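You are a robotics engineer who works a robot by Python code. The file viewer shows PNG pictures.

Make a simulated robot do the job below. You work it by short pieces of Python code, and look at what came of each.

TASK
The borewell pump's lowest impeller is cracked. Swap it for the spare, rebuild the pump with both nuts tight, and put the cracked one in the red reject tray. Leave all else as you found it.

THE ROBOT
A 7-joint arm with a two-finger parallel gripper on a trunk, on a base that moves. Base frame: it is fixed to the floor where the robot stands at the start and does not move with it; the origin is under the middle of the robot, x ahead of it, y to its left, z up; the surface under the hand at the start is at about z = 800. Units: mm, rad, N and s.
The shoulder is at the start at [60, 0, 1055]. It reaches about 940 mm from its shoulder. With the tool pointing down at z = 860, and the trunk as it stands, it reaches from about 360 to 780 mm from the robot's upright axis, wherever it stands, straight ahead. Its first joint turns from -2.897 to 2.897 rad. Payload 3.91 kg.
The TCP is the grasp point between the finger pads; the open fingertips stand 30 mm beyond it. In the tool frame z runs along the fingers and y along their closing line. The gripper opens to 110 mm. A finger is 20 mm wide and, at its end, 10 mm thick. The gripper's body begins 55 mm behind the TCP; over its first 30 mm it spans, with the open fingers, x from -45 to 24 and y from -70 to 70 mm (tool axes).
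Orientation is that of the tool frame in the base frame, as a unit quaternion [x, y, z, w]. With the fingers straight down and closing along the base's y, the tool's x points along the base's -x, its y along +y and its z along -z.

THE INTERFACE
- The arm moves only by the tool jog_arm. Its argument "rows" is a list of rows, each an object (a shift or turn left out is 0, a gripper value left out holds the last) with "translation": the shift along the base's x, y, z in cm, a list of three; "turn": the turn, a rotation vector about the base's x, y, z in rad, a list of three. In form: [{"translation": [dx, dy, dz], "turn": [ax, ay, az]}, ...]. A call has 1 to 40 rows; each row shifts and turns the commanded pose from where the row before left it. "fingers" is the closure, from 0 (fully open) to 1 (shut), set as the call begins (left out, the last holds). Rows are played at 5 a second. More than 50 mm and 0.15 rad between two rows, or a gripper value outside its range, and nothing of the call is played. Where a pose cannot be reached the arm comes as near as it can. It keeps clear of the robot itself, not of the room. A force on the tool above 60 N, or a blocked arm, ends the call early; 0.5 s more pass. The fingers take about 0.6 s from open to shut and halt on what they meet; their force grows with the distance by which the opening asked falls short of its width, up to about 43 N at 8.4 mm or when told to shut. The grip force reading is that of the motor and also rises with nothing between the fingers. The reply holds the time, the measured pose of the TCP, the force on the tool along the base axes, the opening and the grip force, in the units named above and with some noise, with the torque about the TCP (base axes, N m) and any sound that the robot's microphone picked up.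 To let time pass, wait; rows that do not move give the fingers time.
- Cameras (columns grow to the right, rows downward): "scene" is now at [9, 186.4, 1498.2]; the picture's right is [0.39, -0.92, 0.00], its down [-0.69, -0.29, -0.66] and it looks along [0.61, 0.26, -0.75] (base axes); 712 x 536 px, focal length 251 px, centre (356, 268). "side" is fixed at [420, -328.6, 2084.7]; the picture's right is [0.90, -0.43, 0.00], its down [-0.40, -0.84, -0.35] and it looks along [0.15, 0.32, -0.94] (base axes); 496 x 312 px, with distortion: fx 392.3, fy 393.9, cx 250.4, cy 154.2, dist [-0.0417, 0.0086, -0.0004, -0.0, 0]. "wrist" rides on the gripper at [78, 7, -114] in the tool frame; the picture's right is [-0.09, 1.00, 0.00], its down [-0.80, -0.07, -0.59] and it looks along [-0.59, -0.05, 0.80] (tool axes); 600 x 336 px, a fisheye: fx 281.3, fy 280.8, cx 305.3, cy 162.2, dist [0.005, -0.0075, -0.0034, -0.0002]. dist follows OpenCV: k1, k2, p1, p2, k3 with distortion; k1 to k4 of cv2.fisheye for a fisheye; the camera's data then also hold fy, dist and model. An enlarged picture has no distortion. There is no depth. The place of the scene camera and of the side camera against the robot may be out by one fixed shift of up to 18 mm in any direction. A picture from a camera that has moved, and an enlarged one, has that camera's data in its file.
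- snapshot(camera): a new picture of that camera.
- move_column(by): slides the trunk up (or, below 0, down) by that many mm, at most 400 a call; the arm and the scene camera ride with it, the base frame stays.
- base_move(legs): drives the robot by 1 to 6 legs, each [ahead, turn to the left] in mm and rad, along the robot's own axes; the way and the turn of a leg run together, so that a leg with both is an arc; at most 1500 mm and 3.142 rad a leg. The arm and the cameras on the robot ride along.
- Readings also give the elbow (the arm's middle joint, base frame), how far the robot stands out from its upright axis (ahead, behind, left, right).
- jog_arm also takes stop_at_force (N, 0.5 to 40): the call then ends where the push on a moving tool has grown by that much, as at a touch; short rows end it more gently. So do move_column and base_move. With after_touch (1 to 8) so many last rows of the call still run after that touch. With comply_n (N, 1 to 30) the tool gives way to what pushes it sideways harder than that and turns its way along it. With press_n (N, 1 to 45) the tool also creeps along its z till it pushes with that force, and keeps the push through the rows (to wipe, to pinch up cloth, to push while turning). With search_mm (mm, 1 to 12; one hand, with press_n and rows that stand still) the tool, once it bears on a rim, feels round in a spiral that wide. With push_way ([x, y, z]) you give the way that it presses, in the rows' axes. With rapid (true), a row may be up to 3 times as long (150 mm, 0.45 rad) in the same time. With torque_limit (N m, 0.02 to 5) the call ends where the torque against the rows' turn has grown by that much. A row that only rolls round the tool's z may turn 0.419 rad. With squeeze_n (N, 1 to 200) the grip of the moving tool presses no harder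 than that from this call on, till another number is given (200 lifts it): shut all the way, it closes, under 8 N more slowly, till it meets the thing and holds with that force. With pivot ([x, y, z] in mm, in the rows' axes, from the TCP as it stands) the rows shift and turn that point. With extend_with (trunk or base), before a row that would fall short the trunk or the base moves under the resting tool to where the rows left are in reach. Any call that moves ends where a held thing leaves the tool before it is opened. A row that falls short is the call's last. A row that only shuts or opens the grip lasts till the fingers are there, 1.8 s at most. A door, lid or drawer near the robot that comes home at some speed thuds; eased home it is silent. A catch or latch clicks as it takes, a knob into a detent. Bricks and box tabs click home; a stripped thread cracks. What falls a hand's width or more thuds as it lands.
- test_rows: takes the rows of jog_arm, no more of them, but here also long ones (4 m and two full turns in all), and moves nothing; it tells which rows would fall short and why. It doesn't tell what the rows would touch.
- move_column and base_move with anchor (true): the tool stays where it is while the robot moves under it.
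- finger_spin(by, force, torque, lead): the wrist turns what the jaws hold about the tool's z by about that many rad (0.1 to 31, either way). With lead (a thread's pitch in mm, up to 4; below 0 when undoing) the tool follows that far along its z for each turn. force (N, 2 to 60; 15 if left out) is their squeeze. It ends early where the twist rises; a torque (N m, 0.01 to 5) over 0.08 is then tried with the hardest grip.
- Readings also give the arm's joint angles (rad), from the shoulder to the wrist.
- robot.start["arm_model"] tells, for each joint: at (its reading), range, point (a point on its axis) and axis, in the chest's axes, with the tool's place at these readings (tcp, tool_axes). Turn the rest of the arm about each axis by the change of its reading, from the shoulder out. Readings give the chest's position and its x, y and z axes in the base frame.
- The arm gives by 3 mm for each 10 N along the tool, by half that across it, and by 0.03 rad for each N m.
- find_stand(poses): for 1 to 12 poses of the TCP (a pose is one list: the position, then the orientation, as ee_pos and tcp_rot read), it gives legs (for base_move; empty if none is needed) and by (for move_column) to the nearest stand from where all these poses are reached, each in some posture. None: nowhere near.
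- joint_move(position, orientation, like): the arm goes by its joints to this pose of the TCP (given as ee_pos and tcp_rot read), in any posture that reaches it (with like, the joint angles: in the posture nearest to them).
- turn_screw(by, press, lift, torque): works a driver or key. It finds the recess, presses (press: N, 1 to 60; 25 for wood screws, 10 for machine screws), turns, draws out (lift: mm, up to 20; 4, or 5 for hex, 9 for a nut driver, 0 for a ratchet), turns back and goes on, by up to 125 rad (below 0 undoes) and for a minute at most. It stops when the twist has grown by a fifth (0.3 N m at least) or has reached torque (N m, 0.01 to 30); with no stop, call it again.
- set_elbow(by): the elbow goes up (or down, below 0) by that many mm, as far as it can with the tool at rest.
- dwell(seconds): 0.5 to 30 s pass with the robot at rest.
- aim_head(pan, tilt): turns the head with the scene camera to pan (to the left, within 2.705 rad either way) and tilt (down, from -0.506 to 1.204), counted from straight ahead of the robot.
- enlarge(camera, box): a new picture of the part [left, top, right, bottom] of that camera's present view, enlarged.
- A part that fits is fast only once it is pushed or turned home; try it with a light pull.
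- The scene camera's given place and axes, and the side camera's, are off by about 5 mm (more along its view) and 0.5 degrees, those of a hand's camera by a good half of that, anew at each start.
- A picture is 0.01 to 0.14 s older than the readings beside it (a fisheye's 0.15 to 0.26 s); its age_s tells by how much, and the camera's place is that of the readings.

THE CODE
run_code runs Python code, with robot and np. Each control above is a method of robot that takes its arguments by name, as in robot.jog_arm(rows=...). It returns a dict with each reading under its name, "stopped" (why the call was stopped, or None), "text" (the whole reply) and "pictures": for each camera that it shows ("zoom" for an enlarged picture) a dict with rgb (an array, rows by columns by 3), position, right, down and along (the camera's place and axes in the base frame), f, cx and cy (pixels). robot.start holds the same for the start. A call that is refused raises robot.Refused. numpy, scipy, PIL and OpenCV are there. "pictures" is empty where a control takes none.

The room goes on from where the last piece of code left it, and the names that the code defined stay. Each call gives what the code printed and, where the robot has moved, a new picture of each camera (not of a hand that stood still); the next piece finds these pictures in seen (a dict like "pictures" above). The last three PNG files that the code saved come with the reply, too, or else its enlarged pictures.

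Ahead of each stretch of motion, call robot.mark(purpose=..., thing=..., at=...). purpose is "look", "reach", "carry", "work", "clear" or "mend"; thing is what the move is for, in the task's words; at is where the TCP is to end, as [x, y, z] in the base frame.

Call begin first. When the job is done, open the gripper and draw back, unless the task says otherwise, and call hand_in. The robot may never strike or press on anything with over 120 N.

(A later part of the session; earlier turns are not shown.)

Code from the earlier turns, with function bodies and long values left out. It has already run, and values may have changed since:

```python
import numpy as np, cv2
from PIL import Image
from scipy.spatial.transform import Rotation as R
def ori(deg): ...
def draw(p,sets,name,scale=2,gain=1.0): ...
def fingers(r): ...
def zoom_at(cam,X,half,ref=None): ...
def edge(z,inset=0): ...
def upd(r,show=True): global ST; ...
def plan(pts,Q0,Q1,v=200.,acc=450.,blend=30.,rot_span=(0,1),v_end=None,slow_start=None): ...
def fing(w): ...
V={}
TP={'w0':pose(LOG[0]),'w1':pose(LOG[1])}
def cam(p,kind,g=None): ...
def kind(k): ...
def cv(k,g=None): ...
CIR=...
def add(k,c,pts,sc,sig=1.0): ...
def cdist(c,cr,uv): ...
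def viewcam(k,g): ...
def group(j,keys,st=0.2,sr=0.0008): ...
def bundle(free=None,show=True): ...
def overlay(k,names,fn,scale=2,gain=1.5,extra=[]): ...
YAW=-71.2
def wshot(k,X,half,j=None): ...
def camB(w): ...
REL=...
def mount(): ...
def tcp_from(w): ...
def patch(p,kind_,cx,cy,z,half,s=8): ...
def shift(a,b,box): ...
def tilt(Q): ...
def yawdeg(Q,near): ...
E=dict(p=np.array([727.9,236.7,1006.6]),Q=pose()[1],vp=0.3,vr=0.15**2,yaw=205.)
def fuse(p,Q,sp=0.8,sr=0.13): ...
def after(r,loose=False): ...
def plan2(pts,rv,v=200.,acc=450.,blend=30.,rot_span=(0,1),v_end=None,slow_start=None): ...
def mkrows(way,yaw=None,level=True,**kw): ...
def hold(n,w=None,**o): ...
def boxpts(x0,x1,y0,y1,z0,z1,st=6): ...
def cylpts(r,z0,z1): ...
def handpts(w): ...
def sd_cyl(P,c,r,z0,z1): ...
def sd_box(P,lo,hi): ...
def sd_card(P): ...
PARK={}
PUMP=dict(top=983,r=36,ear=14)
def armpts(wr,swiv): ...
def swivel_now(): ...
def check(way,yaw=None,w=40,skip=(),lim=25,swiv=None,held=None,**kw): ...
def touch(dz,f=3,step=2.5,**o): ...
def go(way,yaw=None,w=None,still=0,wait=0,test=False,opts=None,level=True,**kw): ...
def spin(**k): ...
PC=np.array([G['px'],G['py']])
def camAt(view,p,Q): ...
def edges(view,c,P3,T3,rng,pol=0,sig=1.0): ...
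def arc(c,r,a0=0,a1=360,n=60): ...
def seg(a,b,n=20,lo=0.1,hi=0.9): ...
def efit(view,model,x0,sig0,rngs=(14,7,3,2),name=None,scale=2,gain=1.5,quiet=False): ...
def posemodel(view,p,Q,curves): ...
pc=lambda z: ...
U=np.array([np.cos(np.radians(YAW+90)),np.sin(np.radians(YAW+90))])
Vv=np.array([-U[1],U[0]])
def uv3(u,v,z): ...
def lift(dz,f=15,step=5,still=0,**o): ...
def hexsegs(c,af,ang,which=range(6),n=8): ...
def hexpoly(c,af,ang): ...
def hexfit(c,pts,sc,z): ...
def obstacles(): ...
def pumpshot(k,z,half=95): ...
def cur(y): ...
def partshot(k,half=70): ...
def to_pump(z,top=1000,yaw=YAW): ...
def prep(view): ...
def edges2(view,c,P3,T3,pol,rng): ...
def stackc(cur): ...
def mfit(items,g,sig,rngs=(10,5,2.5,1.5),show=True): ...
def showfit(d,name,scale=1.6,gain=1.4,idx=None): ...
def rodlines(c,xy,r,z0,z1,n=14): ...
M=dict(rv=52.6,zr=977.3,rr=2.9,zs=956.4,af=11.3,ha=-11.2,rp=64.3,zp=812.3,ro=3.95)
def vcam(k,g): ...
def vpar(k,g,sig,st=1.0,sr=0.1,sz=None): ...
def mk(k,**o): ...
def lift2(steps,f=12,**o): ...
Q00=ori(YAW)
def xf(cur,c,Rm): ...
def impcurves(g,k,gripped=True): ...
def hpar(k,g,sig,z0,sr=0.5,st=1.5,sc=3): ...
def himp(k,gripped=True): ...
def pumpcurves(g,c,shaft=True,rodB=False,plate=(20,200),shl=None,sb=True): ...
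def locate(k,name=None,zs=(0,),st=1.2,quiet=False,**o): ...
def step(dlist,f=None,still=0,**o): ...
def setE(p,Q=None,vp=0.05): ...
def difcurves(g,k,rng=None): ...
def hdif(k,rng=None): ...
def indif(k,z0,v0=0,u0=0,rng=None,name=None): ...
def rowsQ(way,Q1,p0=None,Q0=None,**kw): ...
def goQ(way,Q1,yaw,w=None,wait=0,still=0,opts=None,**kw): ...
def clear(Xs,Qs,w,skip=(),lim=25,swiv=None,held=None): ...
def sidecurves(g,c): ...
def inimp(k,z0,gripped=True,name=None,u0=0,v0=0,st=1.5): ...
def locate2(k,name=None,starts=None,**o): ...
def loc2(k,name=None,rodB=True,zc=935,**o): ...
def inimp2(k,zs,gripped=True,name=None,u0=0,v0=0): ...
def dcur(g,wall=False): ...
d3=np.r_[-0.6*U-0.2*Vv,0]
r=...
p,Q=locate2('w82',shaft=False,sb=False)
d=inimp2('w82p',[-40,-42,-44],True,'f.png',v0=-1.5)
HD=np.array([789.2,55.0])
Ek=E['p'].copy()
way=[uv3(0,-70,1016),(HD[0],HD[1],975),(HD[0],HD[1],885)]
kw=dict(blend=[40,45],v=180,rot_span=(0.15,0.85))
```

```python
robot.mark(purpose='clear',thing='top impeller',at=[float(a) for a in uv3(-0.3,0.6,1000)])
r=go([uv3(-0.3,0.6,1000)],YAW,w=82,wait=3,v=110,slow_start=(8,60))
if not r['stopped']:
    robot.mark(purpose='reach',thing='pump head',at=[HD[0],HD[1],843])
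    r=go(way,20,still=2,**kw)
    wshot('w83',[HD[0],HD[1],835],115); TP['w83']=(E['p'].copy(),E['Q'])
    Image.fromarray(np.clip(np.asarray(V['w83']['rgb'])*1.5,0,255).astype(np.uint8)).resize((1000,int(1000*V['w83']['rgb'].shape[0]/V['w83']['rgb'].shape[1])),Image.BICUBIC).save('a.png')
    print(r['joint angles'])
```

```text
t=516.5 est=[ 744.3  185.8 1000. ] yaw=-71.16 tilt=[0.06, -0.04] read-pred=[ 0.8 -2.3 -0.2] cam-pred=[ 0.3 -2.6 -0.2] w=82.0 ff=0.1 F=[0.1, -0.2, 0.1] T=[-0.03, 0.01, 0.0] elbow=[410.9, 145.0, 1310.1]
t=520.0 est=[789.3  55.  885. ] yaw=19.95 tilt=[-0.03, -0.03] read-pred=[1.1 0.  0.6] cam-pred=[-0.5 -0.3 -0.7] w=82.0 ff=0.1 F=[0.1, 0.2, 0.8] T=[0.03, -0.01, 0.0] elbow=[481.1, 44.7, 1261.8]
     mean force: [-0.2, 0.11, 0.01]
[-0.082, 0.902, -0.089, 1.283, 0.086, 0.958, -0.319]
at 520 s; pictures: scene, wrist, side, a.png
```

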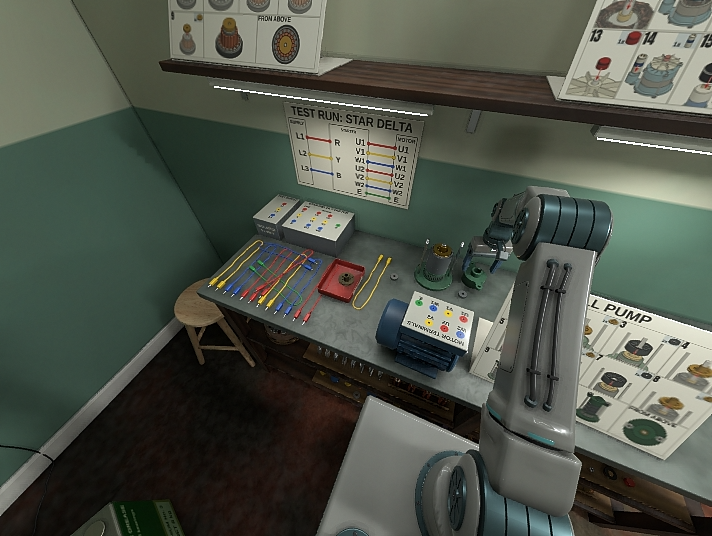

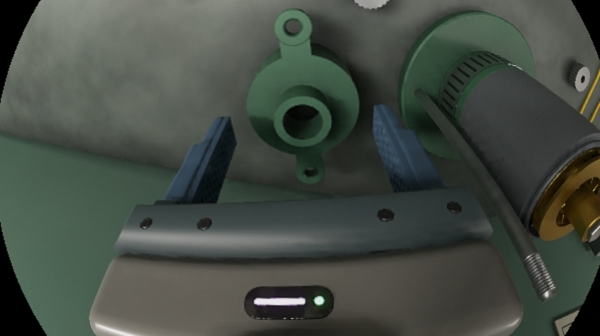

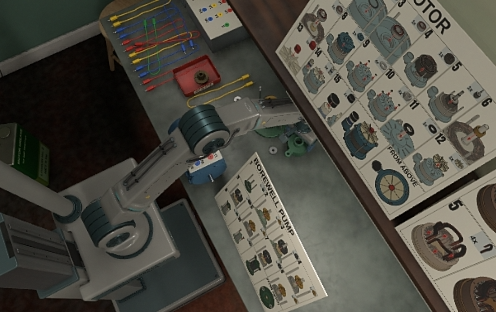

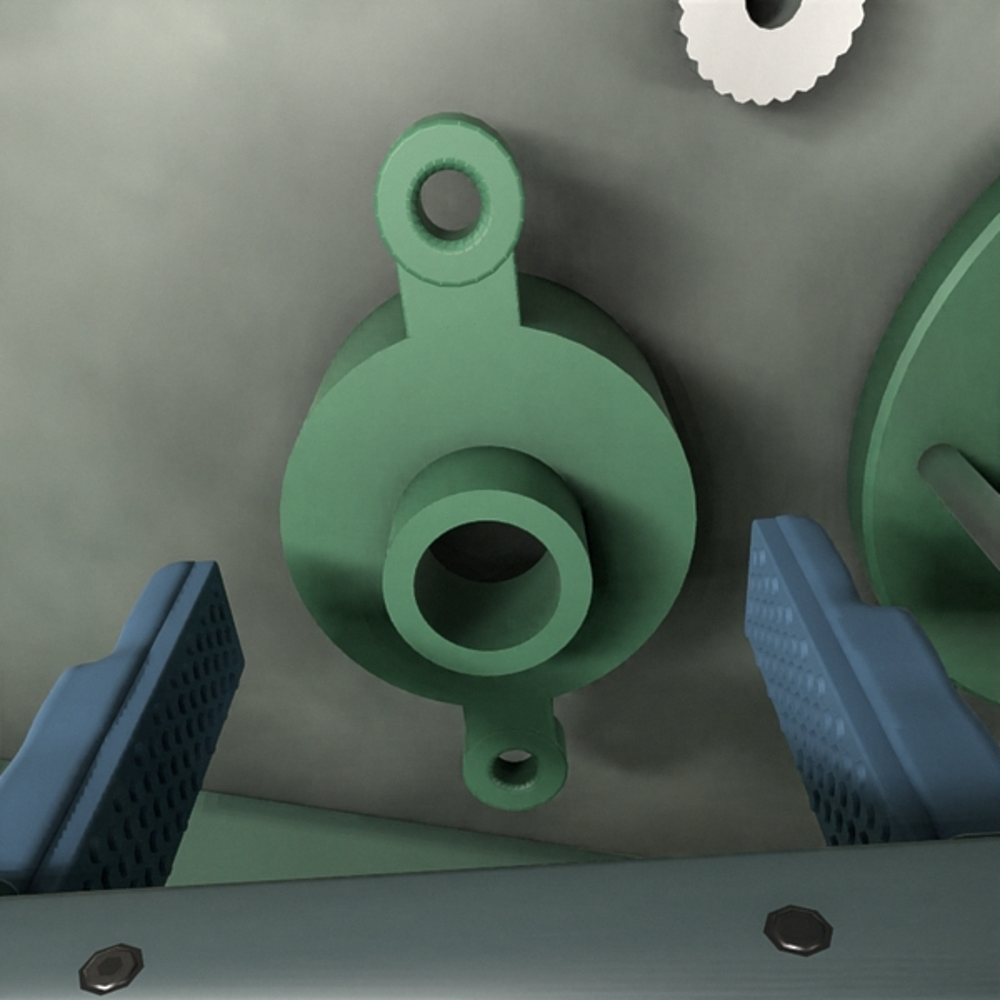

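```python
HM=dict(hr=36.1,hh=36.0,sh=53.7,si=11.84,so=16.8,er=10.9,ec=6.2,ev=52.5,eb=4.7,ebz=28.0)
def headcurves(g,k,far=True,gripped=False):
    z=lambda h:(0,0,h); a0=YAW+180
    EA=np.r_[Vv*g['ev'],g['hh']]; EB=np.r_[-Vv*g['ev'],g['hh']]
    cur=[arc(z(g['sh']),g['si'],0,350,50),arc(z(g['sh']),g['so'],0,350,50),arc(EA,g['er'],a0+40,a0+110,16),arc(EA,g['er'],a0-110,a0-40,16),arc(EA,g['ec'],0,350,36)]
    if gripped: cur+=[arc(z(g['hh']),g['hr'],a0+17,a0+70,24),arc(z(g['hh']),g['hr'],a0-70,a0-17,24),arc(z(g['hh']),g['hr'],a0+125,a0+160,12),arc(z(g['hh']),g['hr'],a0-160,a0-125,12)]
    else: cur+=[arc(z(g['hh']),g['hr'],a0+17,a0+160,50),arc(z(g['hh']),g['hr'],a0-160,a0-17,50)]
    if far: cur+=[arc(EB,g['er'],a0+80,a0+280,30)]
    Rm=R.from_rotvec(np.radians(np.r_[g[k+'A']*U+g[k+'B']*Vv,g[k+'C']]))
    return xf(cur,np.r_[g[k+'U']*U+g[k+'V']*Vv,g[k+'Z']],Rm)
def inhead(k,zs,name=None,v0=0,free={},**o):
    best=None
    for z0 in zs:
        g=dict(HM); sig=dict(free); hpar(k,g,sig,z0,sr=0.5,st=1.5,sc=2); g[k+'V']=v0
        d=mfit([(V[k],lambda g:(camAt(V[k],np.zeros(3),Q00),headcurves(g,k,**o)))],g,sig,rngs=(12,8,4,2,1.5),show=False); n=int(d['_pts'][0][2].sum())
        if best is None or n>best[0]: best=(n,d)
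    n,d=best
    if name: showfit(d,name,1.6,1.5)
    out={a:round(float(d[k+a]),2) for a in 'UVZABC'}; print(k,out,{a:round(float(d[a]),2) for a in free},'inl',n,'/',len(d['_pts'][0][2])); return out,d
h,dd=inhead('w83',[-83,-85,-87],'f.png',free=dict(er=0.5,ec=0.7,si=0.3,so=0.3,sh=0.5))
```

```text
w83 {'U': 0.13, 'V': 0.1, 'Z': -85.98, 'A': 0.27, 'B': 0.01, 'C': 0.9} {'er': 10.51, 'ec': 4.65, 'si': 11.78, 'so': 16.82, 'sh': 53.91} inl 269 / 298
at 520 s; pictures: f.png
```

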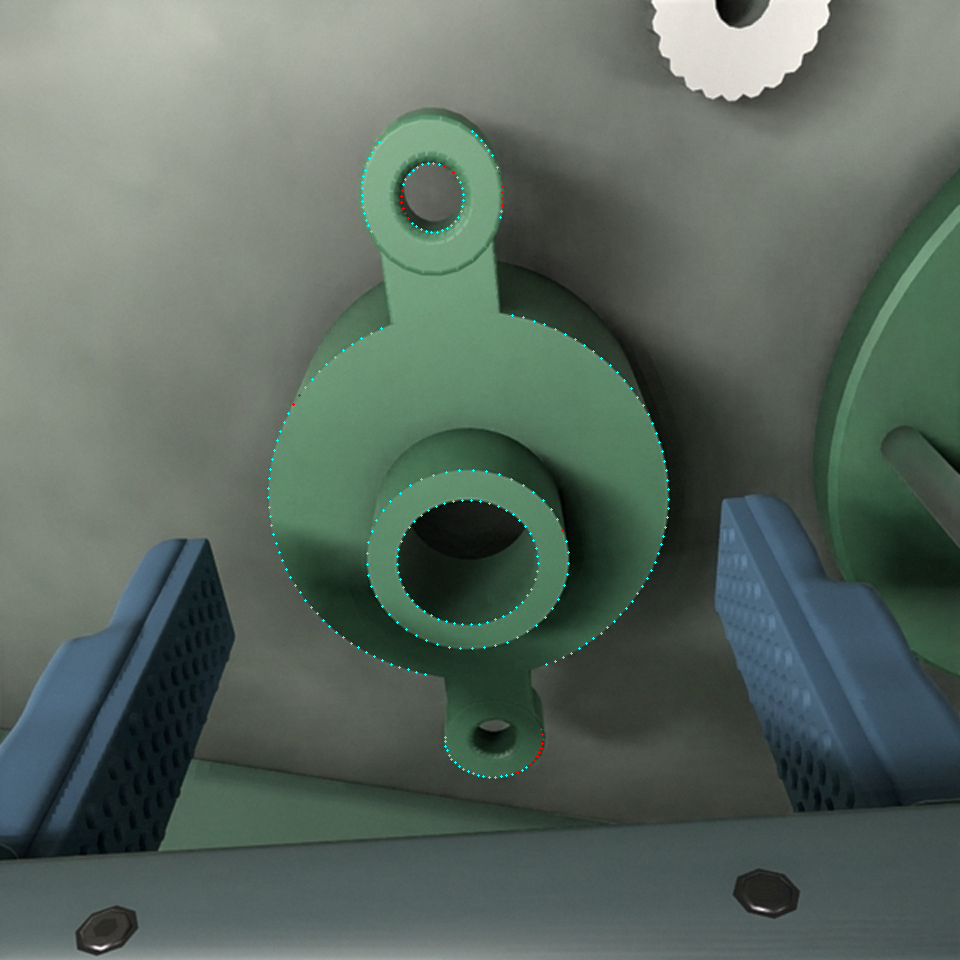

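```python
HM.update(er=10.5,ec=4.65,si=11.78,so=16.82,sh=53.9)
dv=E['Q'].apply([0.1,0.1,0])
r=go([E['p']+dv+[0,0,-45.5]],20.85,v=90,v_end=(15,50))
if not r['stopped']:
    r=hold(3,w=0)
    def headshot(k):
        wshot(k,E['p']+E['Q'].apply([12,0,12]),128); TP[k]=(E['p'].copy(),E['Q'])
    headshot('w84'); h,dd=inhead('w84',[-40.5,-42],gripped=True,far=False)
    robot.mark(purpose='carry',thing='pump head',at=[float(a) for a in uv3(0,0,928.4-h['Z'])])
    r=lift2([2,3,4,5],f=14)
    headshot('w85'); h,dd=inhead('w85',[-40.5,-42,-45],'f.png',gripped=True,far=False)
```

```text
t=521.1 est=[789.4  54.8 839.5] yaw=20.77 tilt=[-0.01, -0.06] read-pred=[ 0.8 -1.1  0.1] cam-pred=[ 1.  -0.6  0. ] w=82.0 ff=0.0 F=[0.6, 0.1, -0.1] T=[-0.01, 0.02, 0.01] elbow=[496.5, 46.0, 1236.6]
t=522.0 est=[789.5  54.7 839.6] yaw=20.73 tilt=[-0.02, -0.09] read-pred=[ 0.4 -0.8  0.2] cam-pred=[ 0.7 -0.3  0.2] w=72.9 ff=43.5 F=[-0.5, -0.6, 0.6] T=[0.18, 0.17, 0.0] elbow=[496.5, 46.0, 1236.6]
     mean force: [-0.22, 0.12, 0.54]
w84 {'U': 0.09, 'V': -0.34, 'Z': -40.08, 'A': 0.4, 'B': -0.02, 'C': 0.14} {} inl 201 / 240
t=523.2 est=[789.3  54.8 853.5] yaw=20.70 tilt=[-0.02, -0.1] read-pred=[-0.2 -0.3  0.3] cam-pred=[-1.7  1.7 -0.9] w=73.1 ff=42.8 F=[1.1, 0.3, -5.6] T=[0.01, 0.01, -0.02] elbow=[488.1, 44.2, 1243.6]
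w85 {'U': 0.11, 'V': -0.36, 'Z': -40.12, 'A': 0.39, 'B': -0.02, 'C': 0.18} {} inl 192 / 240
at 523 s; pictures: scene, wrist, side, f.png
```

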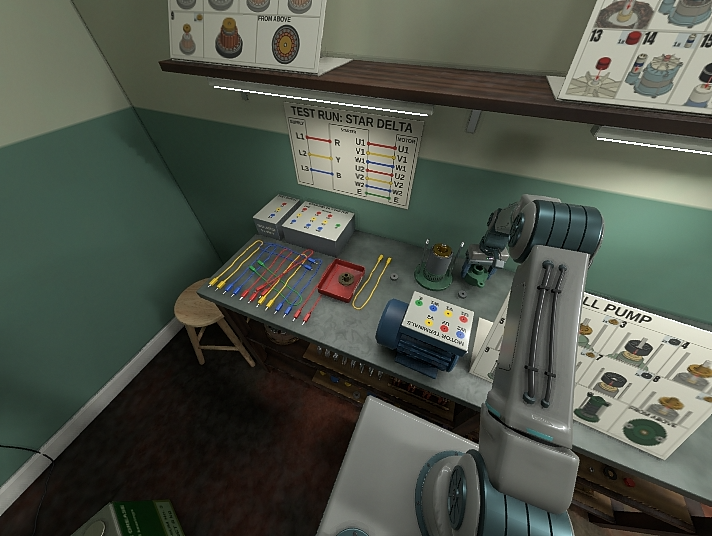

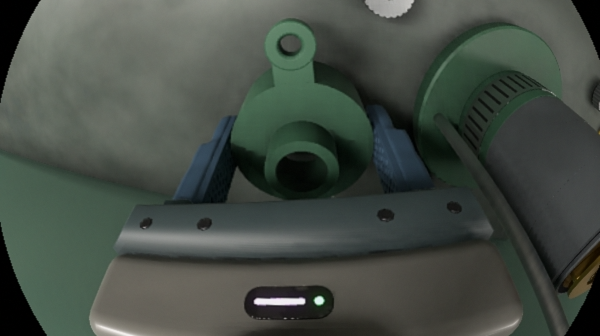

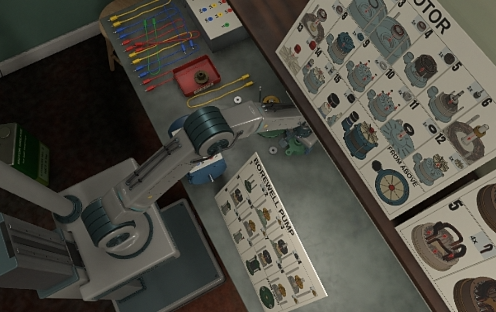

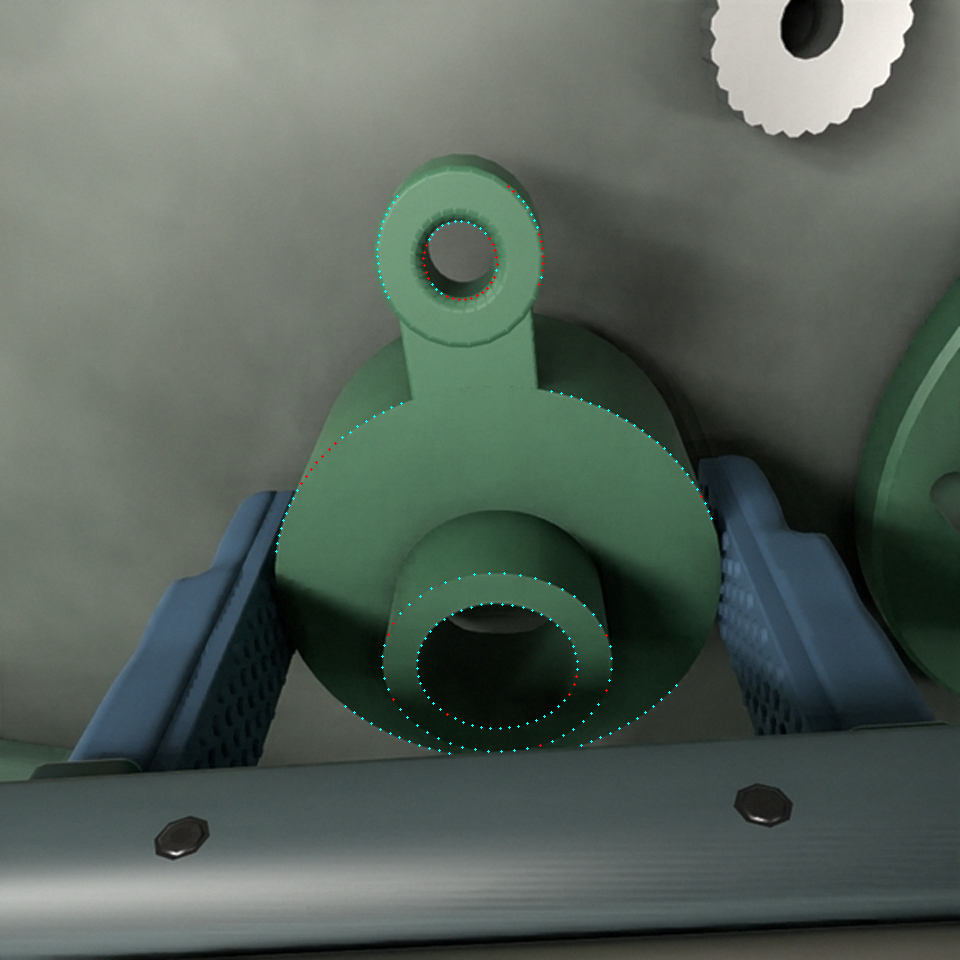

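```python
for k in ('head','ear1','ear2'): PARK.pop(k,None)
PARK['hub4']=(tuple(PC),10,152)
hp=np.vstack([cylpts(36.1,4,40.1)]+[cylpts(10.5,4,16)+[s*52.5,0,0] for s in (1,-1)]+[boxpts(-52,52,-8,8,4,16,5)])
p=E['p']; YH=YAW-0.15
way=[(p[0],p[1],925),uv3(-66,-92,1003),uv3(-62,0.2,1014),uv3(-0.1,0.2,1013),uv3(-0.1,0.2,1001)]
kw=dict(blend=[45,45,35,6],v=140,acc=300,rot_span=(0.15,0.7),v_end=(25,45))
check(way,YH,73,lim=40,held=hp,**kw)
```

```text
swivel 4 held-rodA 8 at [745, 186, 1001]; held-rodB 8 at [745, 186, 1001]; finger-rodB 13 at [698, 125, 1009]; held-shaft 17 at [719, 177, 1013]; body-rodB 19 at [780, 57, 924]; held-hub4 19 at [719, 177, 1013]; held-stack 24 at [745, 186, 1001]; finger-shaft 27 at [700, 167, 1013]; finger-plate 28 at [789, 55, 853]; finger-hub4 28 at [693, 149, 1012]; finger-stack 34 at [745, 186, 1001]; arm-shelf 35 at [740, 184, 1013]; held-wall 35 at [789, 55, 853]; held-plate 36 at [789, 55, 853]; held-nutB 36 at [789, 55, 853]; arm-lampR 39 at [737, 71, 978]; finger-rodA 40 at [719, 177, 1013]
at 523 s; pictures: none, as the robot has not moved
```

```python
r=go(way,YH,still=3,**kw)
if not r['stopped']:
    headshot('w86'); h,dd=inhead('w86',[-40,-42,-45],'f.png',gripped=True,far=False)
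    wshot('w87',[PC[0]-8,PC[1]+22,930],125); TP['w87']=(E['p'].copy(),E['Q'])
    Image.fromarray(np.clip(np.asarray(V['w87']['rgb'])*1.4,0,255).astype(np.uint8)).resize((1000,1000),Image.BICUBIC).save('a.png')
```

```text
t=528.1 est=[ 744.5  185.9 1000.7] yaw=-71.28 tilt=[0.01, 0.03] read-pred=[-0.2 -0.8 -1. ] cam-pred=[ 0.4 -0.3 -1.5] w=73.1 ff=43.0 F=[0.2, 0.1, -5.8] T=[0.01, 0.02, 0.0] elbow=[409.8, 143.4, 1309.8]
     mean force: [0.2, -0.23, -5.74]
w86 {'U': 0.05, 'V': -0.5, 'Z': -40.15, 'A': 0.28, 'B': 0.03, 'C': 0.69} {} inl 187 / 240
at 528 s; pictures: scene, wrist, side, f.png, a.png
```

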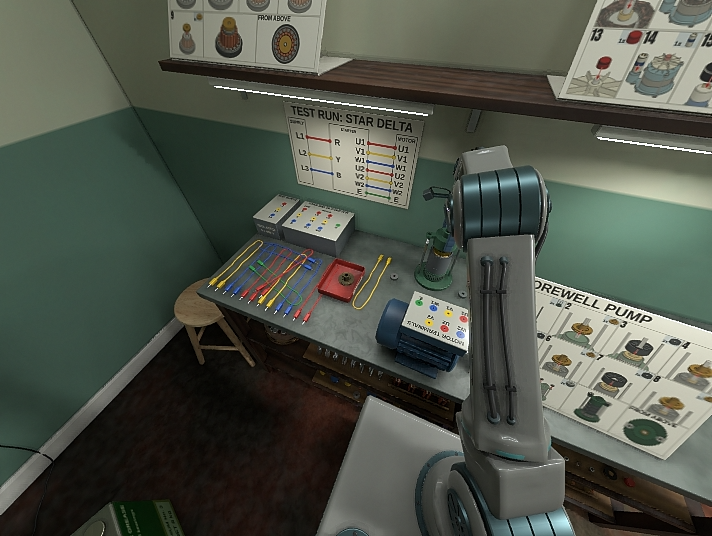

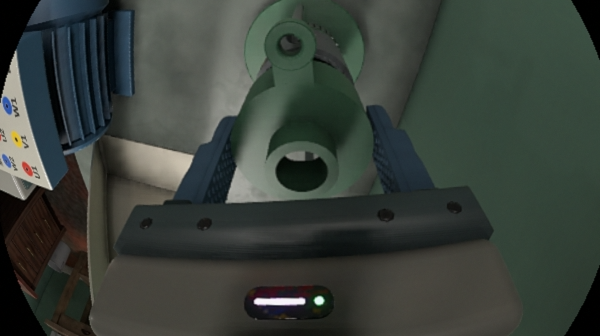

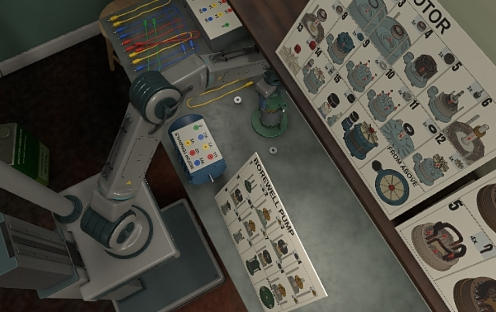

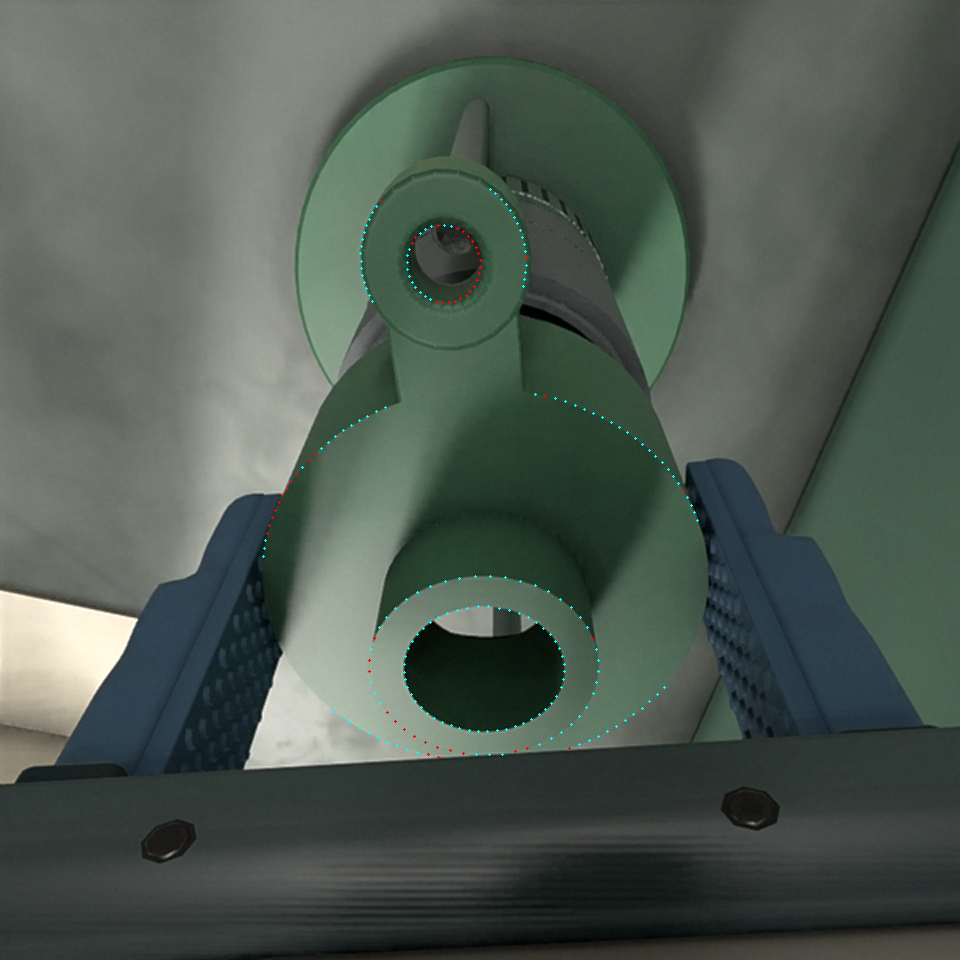

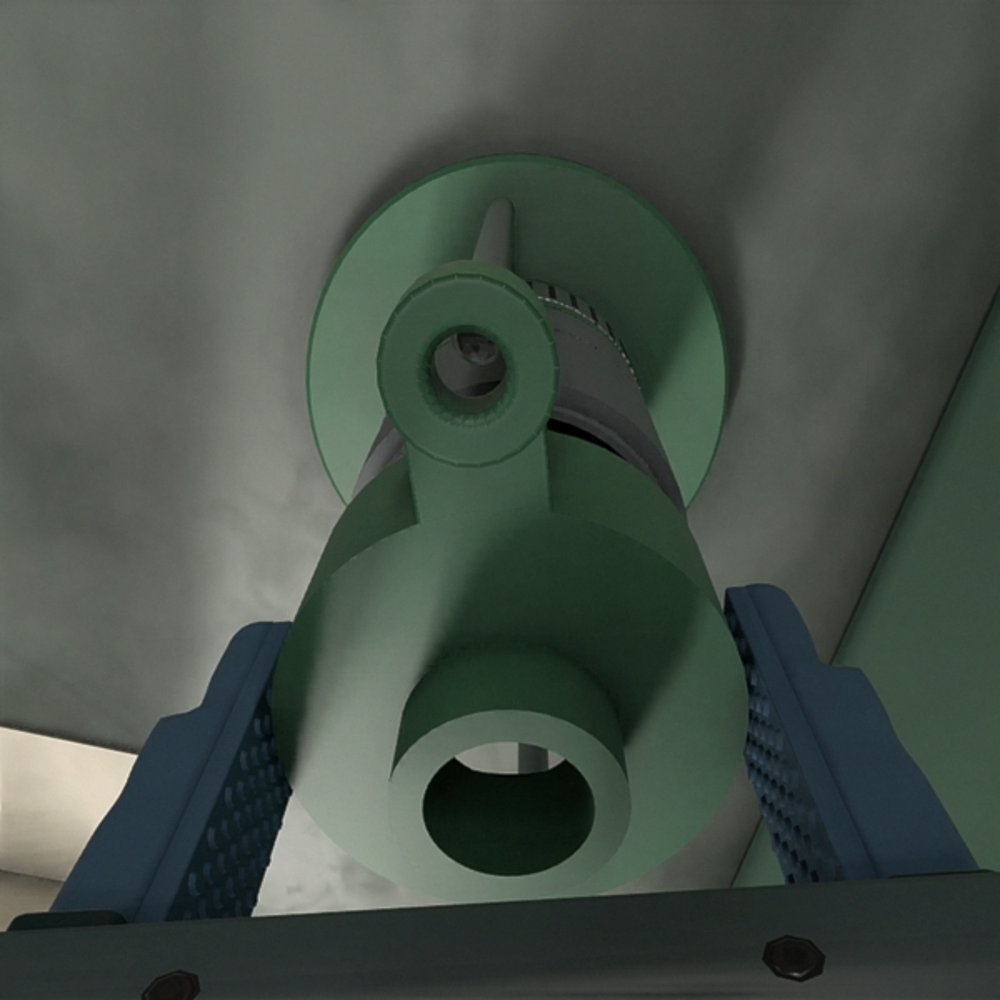

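```python
A2=PC+Vv*M['rv']
def pc_head(g,c):
    return [arc((*PC,g['zp']),g['rp'],15,205,90)+(1,)]+rodlines(c,A2,g['ro'],822,880,14)+[arc((*A2,g['zr']),g['rr'],YAW-60,YAW+60,14)]
wshot('w88',[A2[0],A2[1],985],45); TP['w88']=(E['p'].copy(),E['Q'])
k='w87'; g=dict(M); sig={}; vpar(k,g,sig,st=1.2,sz=1.0)
d=mfit([(V[k],lambda g:(vcam(k,g),pc_head(g,vcam(k,g))))],g,sig,rngs=(6,4,2.5,1.5)); showfit(d,'f.png')
p=TP[k][0]+np.r_[d[k+'u']*U+d[k+'v']*Vv,d[k+'z']]; Q=R.from_rotvec(np.radians(np.r_[d[k+'a']*U+d[k+'b']*Vv,d[k+'c']]))*TP[k][1]
print('hand u=%.2f v=%.2f z=%.2f'%((p[:2]-PC)@U,(p[:2]-PC)@Vv,p[2]),tilt(Q),yawdeg(Q,YAW))
c=camAt(V['w88'],p,Q)
draw(c,[(arc((*A2,977.3),2.9)[0],(255,255,0)),(arc((*A2,976.2),4.0)[0],(255,0,0)),(arc((*A2,p[2]-4.1),10.5)[0],(0,255,255)),(arc((*A2,p[2]-4.1),6.0)[0],(0,255,255))],'b.png',1.6,2.0)
```

```text
w87u=-0.29±0.16 w87v=-0.13±0.13 w87z=-1.84±0.38 w87a=-0.08±0.04 w87b=-0.00±0.05 w87c=0.02±0.08 inl ['115/132']
hand u=-0.41 v=-0.07 z=998.84 [-0.1 -0. ] -71.25951307776911
at 528 s; pictures: f.png, b.png
```

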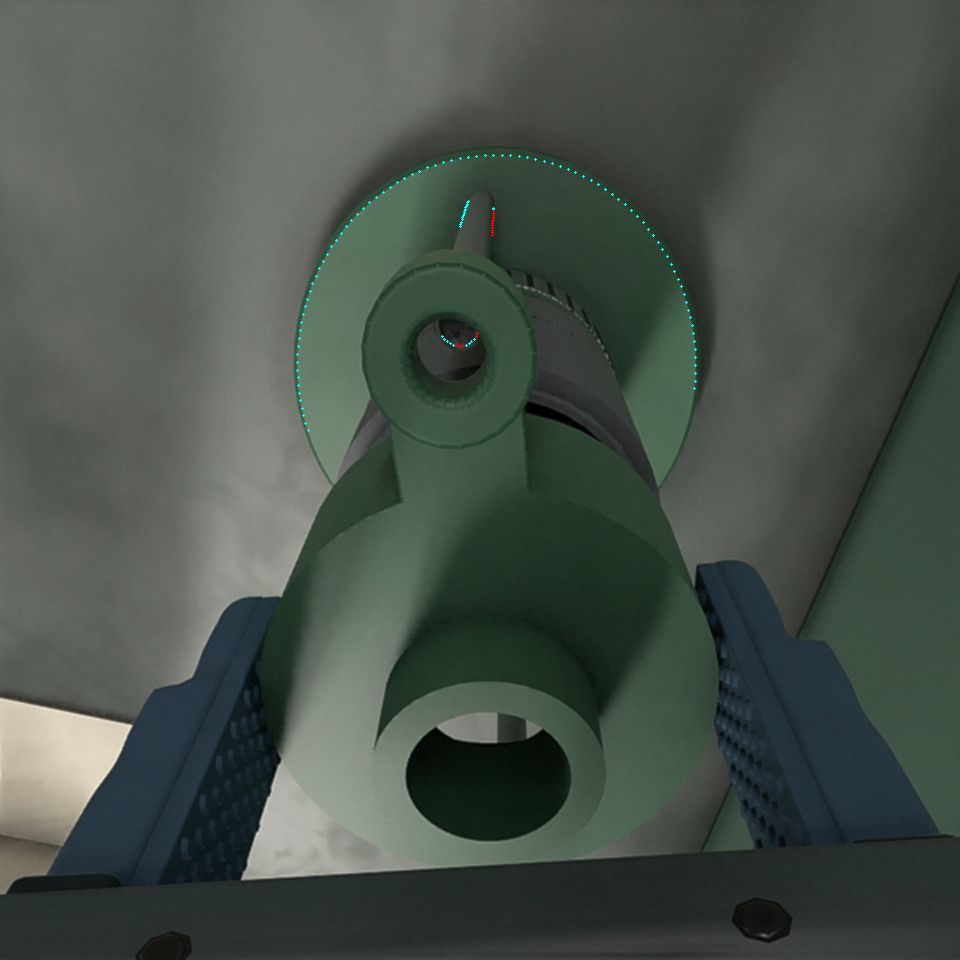

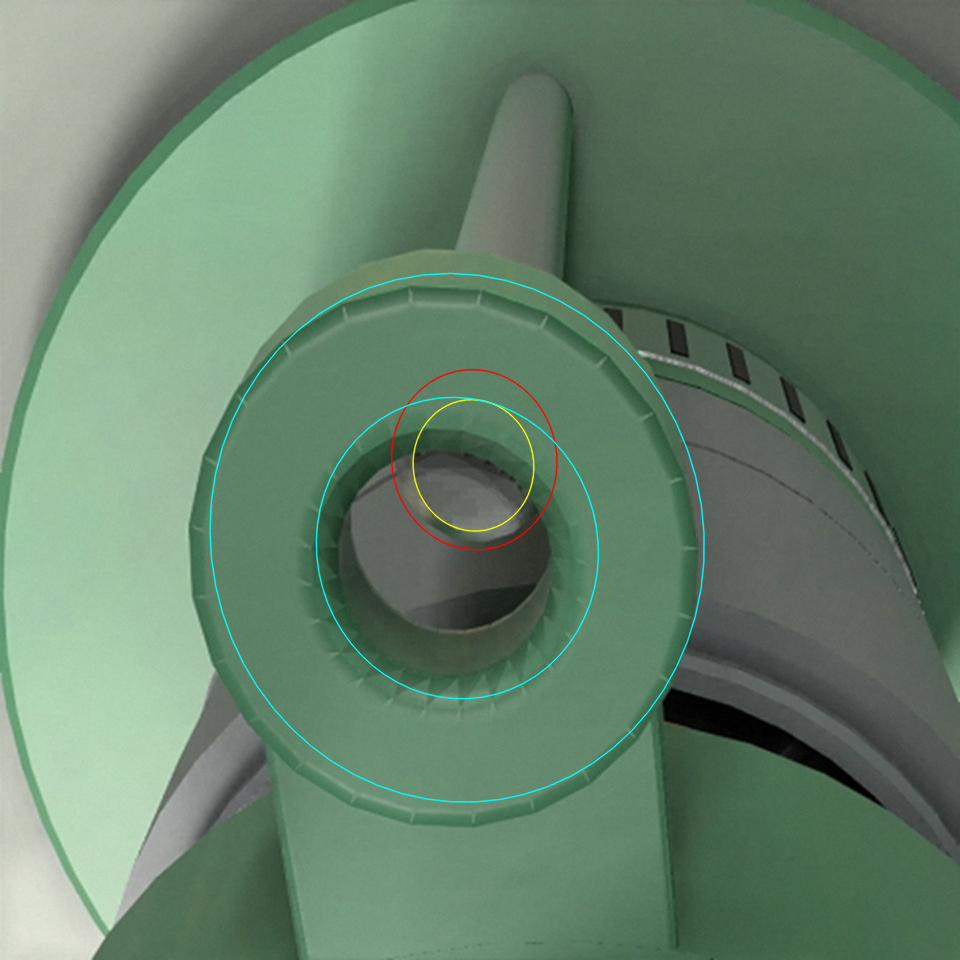

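```python
setE(p,vp=0.05)
r=step([(0.45,0.6,-1.5),(0,0,-2),(0,0,-2),(0,0,-2),(0,0,-2),(0,0,-2.5),(0,0,-3),(0,0,-3),(0,0,-3),(0,0,-2.5),(0,0,-2),(0,0,-1.5),(0,0,-1.2),(0,0,-1.2),(0,0,-1.0),(0,0,-0.8),(0,0,-0.8)],f=6,still=2)
headshot('w89'); h,dd=inhead('w89',[-38,-40,-42],'f.png',gripped=True,far=False)
def pc_head2(g,c):
    return [arc((*PC,g['zp']),g['rp'],15,205,90)+(1,),arc((*A2,g['zr']),g['rr'],n=40)]
def loc3(k,name=None,fn=pc_head2):
    best=None
    for a,b,c_ in [(0,0,0),(1.2,0,0),(-1.2,0,0),(0,1.2,0),(0,-1.2,0),(0,0,1.5),(0,0,-1.5)]:
        g=dict(M); sig={}; vpar(k,g,sig,st=1.2,sz=1.5); g[k+'u']=a; g[k+'v']=b; g[k+'z']=c_
        d=mfit([(V[k],lambda g:(vcam(k,g),fn(g,vcam(k,g))))],g,sig,rngs=(8,5,2.5,1.5),show=False); n=int(d['_pts'][0][2].sum())
        if best is None or n>best[0]: best=(n,d)
    n,d=best
    p=TP[k][0]+np.r_[d[k+'u']*U+d[k+'v']*Vv,d[k+'z']]; Q=R.from_rotvec(np.radians(np.r_[d[k+'a']*U+d[k+'b']*Vv,d[k+'c']]))*TP[k][1]
    print(k,'hand: u=%.2f v=%.2f z=%.2f'%((p[:2]-PC)@U,(p[:2]-PC)@Vv,p[2]),'tilt',np.round(tilt(Q),2).tolist(),'yaw %.2f'%yawdeg(Q,YAW),'inl',n,'/',len(d['_pts'][0][2]))
    if name: showfit(d,name)
    return p,Q
p,Q=loc3('w89','f2.png'); print('bottom',p[2]+h['Z'])
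```

```text
t=532.1 est=[744.5 186.3 967.2] yaw=-71.24 tilt=[0.0, 0.03] read-pred=[ 0.2 -0.5  1.7] cam-pred=[-1.   0.4  1.6] w=73.1 ff=43.3 F=[-0.5, -0.1, -4.6] T=[-0.06, 0.02, 0.01] elbow=[417.5, 146.9, 1299.5]
     mean force: [-0.29, -0.14, -3.55]
w89 {'U': 0.08, 'V': -0.44, 'Z': -40.15, 'A': 0.3, 'B': 0.02, 'C': 0.67} {} inl 184 / 240
w89 hand: u=-0.04 v=-0.26 z=967.94 tilt [-0.15, -0.07] yaw -71.22 inl 130 / 130
bottom 927.7945714244503
at 532 s; pictures: scene, wrist, side, f.png, f2.png
```

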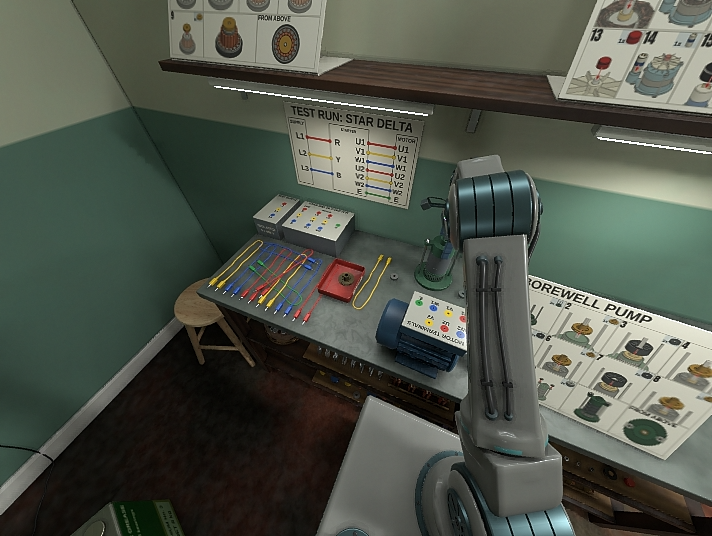

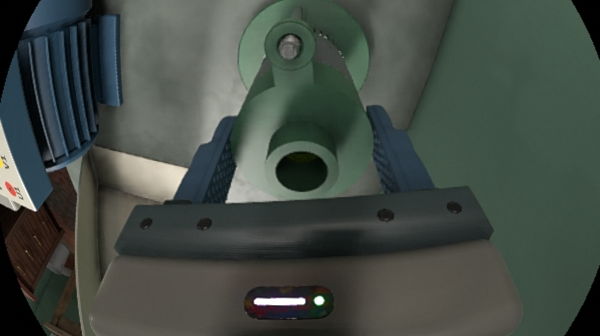

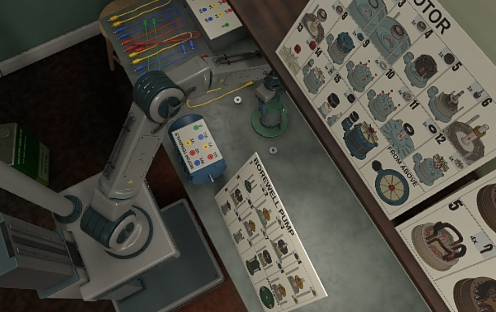

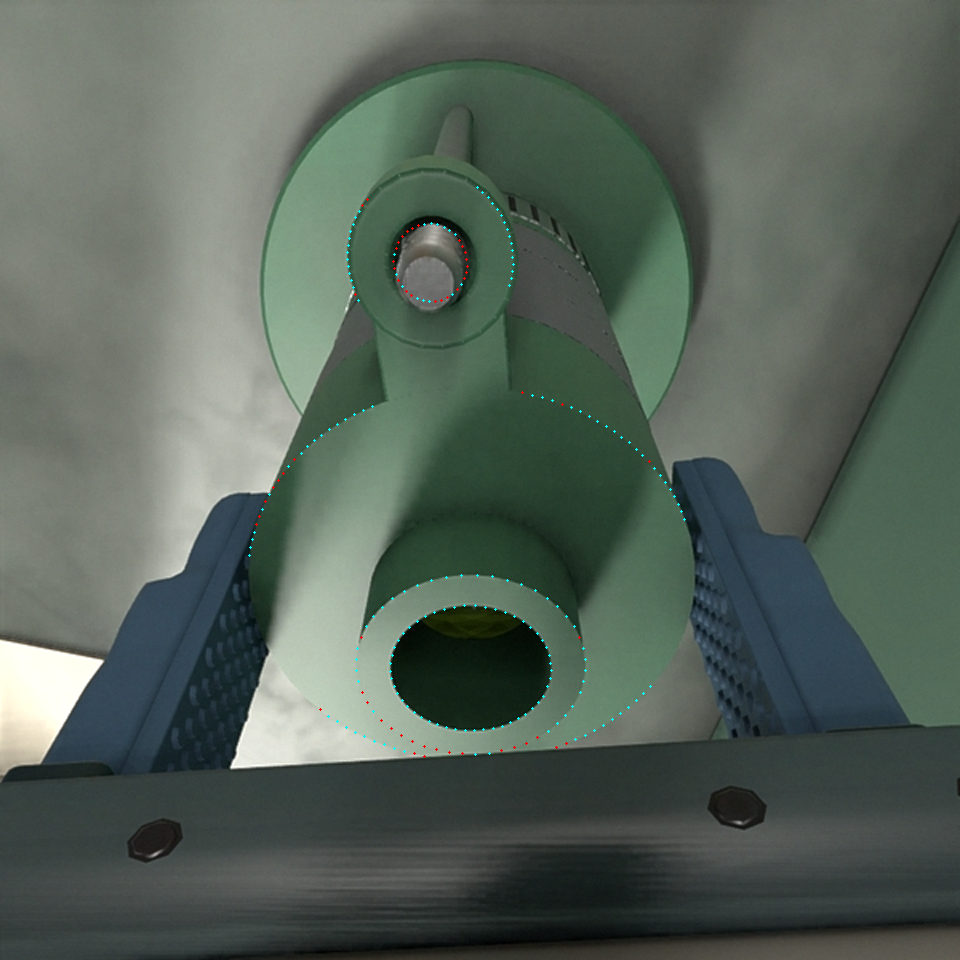

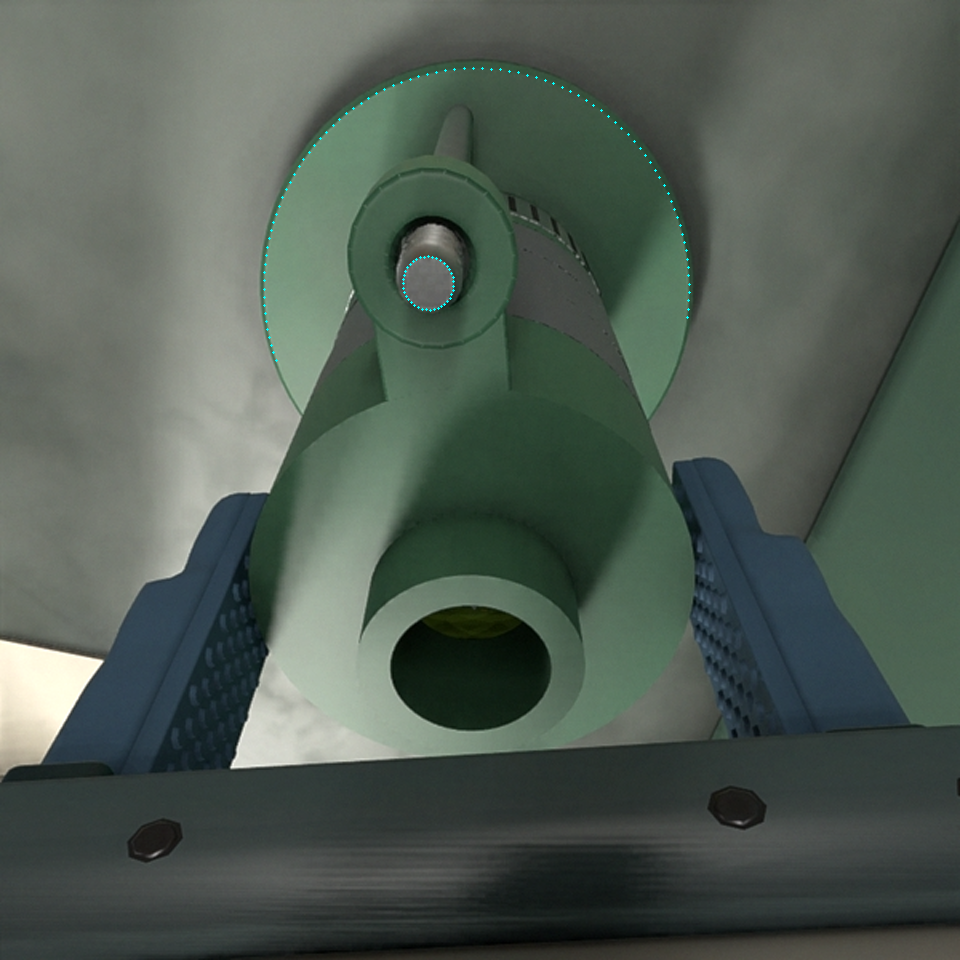

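```python
setE(p,vp=0.05)
for i,(a,b) in enumerate(REL[:22]):
    Qq=R.from_quat(a['tcp_rot']); print(i,np.round(a['ee_pos'],1),round(yawdeg(Qq,0),1))
print(robot.start['arm_model'] if 'arm_model' in robot.start else None)
PUMP['top']=964; PARK.pop('hub4',None); PARK['spout']=(tuple(PC),17,180)
B2=PC-Vv*M['rv']
for nm,C_ in (('A',A2),('B',B2)):
    for lo,hi in ((-90,110),(-180,180)):
        ys=np.arange(lo,hi,5); print(nm,lo,hi,end=' '); clear([np.r_[C_,997.5]]*len(ys),[ori(y) for y in ys],38,lim=45,skip=('rodA','rodB'))
```

```text
0 [338.1 239.3 949.6] 0.0
1 [ 611.5  164.6 1041.5] 0.1
2 [ 704.1  196.1 1041.3] 2.7
3 [ 728.4  235.4 1020.4] -71.2
4 [727.4 236.1 996.3] 104.1
5 [675.4 307.5 842.7] 19.8
6 [674.8 308.1 830.8] 20.0
7 [762.5 136.8 998.3] -71.0
8 [ 762.3  136.  1001.3] -171.3
9 [ 762.3  136.1 1008.7] 31.3
10 [704.   76.1 839.7] 10.0
11 [700.8  74.9 833.2] 10.0
12 [746.  185.8 971.7] -71.3
13 [745.5 185.5 971.7] -71.3
14 [ 744.9  185.1 1014.4] -71.3
15 [789.   54.6 850.7] 19.7
16 [789.1  55.  846.1] 20.0
17 [745.3 188.3 971.1] -71.0
18 [745.1 188.  971. ] -71.0
19 [ 747.2  185.3 1009.5] -71.0
20 [620.5 266.3 849. ] -71.0
21 [620.2 266.3 840.4] -71.0
{'at': [-0.4297, 0.25639, 0.31311, 2.26107, -0.1309, 0.64019, 0.83811], 'range': [[-2.86234, 2.86234], [-1.46608, 2.05949], [-2.56563, 2.56563], [0.03491, 2.56563], [-2.86234, 2.86234], [-2.00713, 2.00713], [-3.00197, 3.00197]], 'point': [[60.0, -0.1, -159.9], [60.0, -0.2, 0.1], [86.3, 11.9, 110.3], [174.4, 65.0, 358.5], [242.9, 133.8, 291.1], [337.9, 239.5, 100.2], [337.9, 239.6, 30.2]], 'axis': [[0.0, 0.0002, -1.0], [-0.4166, 0.9091, 0.0001], [0.2306, 0.1055, 0.9673], [-0.6671, 0.7408, 0.0782], [0.3993, 0.4443, -0.802], [-0.7435, 0.6688, 0.0003], [-0.0001, 0.0003, -1.0]], 'slides': [False, False, False, False, False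, False, False], 'tcp': [337.9, 239.6, -104.8], 'tool_axes': [[-1.0, -0.0001, 0.0001], [-0.0001, 1.0, 0.0003], [-0.0001, 0.0003, -1.0]]}
A -90 110 swivel 18 finger-stack 4 at [728, 236, 998]; finger-spout 5 at [728, 236, 998]; finger-shaft 19 at [728, 236, 998]
A -180 180 swivel 18 finger-stack 4 at [728, 236, 998]; finger-spout 5 at [728, 236, 998]; finger-shaft 19 at [728, 236, 998]; cam-wall 42 at [728, 236, 998]
B -90 110 swivel 18 finger-stack 4 at [762, 136, 998]; finger-spout 5 at [762, 136, 998]; finger-shaft 19 at [762, 136, 998]; arm-shelf 43 at [762, 136, 998]
B -180 180 swivel 18 finger-stack 4 at [762, 136, 998]; finger-spout 5 at [762, 136, 998]; cam-wall 13 at [762, 136, 998]; finger-shaft 19 at [762, 136, 998]; arm-shelf 43 at [762, 136, 998]
at 532 s; pictures: none, as the robot has not moved
```

```python
robot.mark(purpose='clear',thing='pump head',at=[float(a) for a in uv3(0,0,1017)])
r=go([uv3(0,0,1017)],YAW,w=83,wait=3,v=110,slow_start=(26,60),still=1)
if not r['stopped']:
    wshot('w90',[PC[0]-4,PC[1]+12,960],125); TP['w90']=(E['p'].copy(),E['Q'])
    p,Q=loc3('w90'); h,dd=inhead('w90',[928-p[2]],'f2.png'); print('head bottom',p[2]+h['Z'])
    NA=np.array([674.9,308.8])
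    robot.mark(purpose='reach',thing='left nut',at=[NA[0],NA[1],831])
    way=[uv3(-12,85,1020),(NA[0],NA[1],970),(NA[0],NA[1],856)]
    kw=dict(blend=[45,45],v=200)
    check(way,YAW,40,lim=30,**kw)
    r=go(way,YAW,w=40,still=2,**kw)
    partshot('w91',50)
    Image.fromarray(np.clip(np.asarray(V['w91']['rgb'])*1.1,0,255).astype(np.uint8)).resize((900,900),Image.BICUBIC).save('a.png')
```

```text
t=534.3 est=[ 744.5  185.9 1017.4] yaw=-71.16 tilt=[-0.03, 0.01] read-pred=[-0.4  0.2  2.4] cam-pred=[-1.7  0.6  0.9] w=82.9 ff=0.1 F=[0.3, 0.6, -0.3] T=[0.02, -0.01, 0.0] elbow=[406.5, 141.2, 1315.0]
w90 hand: u=-0.34 v=0.61 z=1013.36 tilt [-0.22, -0.09] yaw -71.15 inl 126 / 130
w90 {'U': 0.49, 'V': -0.99, 'Z': -85.22, 'A': 0.3, 'B': -0.0, 'C': 0.72} {} inl 245 / 298
head bottom 928.1427777399616
swivel 18 finger-spout 6 at [740, 195, 1018]; finger-nutA 11 at [675, 309, 856]; finger-rodA 13 at [710, 253, 1015]; finger-stack 23 at [744, 186, 1017]; finger-cable 28 at [675, 309, 856]
t=536.6 est=[675.1 309.2 855.5] yaw=-71.19 tilt=[-0.03, 0.03] read-pred=[ 1.   1.  -1.3] cam-pred=[ 0.6  2.2 -2.6] w=39.5 ff=0.0 F=[-0.8, -0.2, -0.4] T=[-0.02, -0.01, 0.0] elbow=[402.2, 220.8, 1262.6]
     mean force: [-0.04, 0.48, -0.42]
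at 537 s; pictures: scene, wrist, side, f2.png, a.png
```

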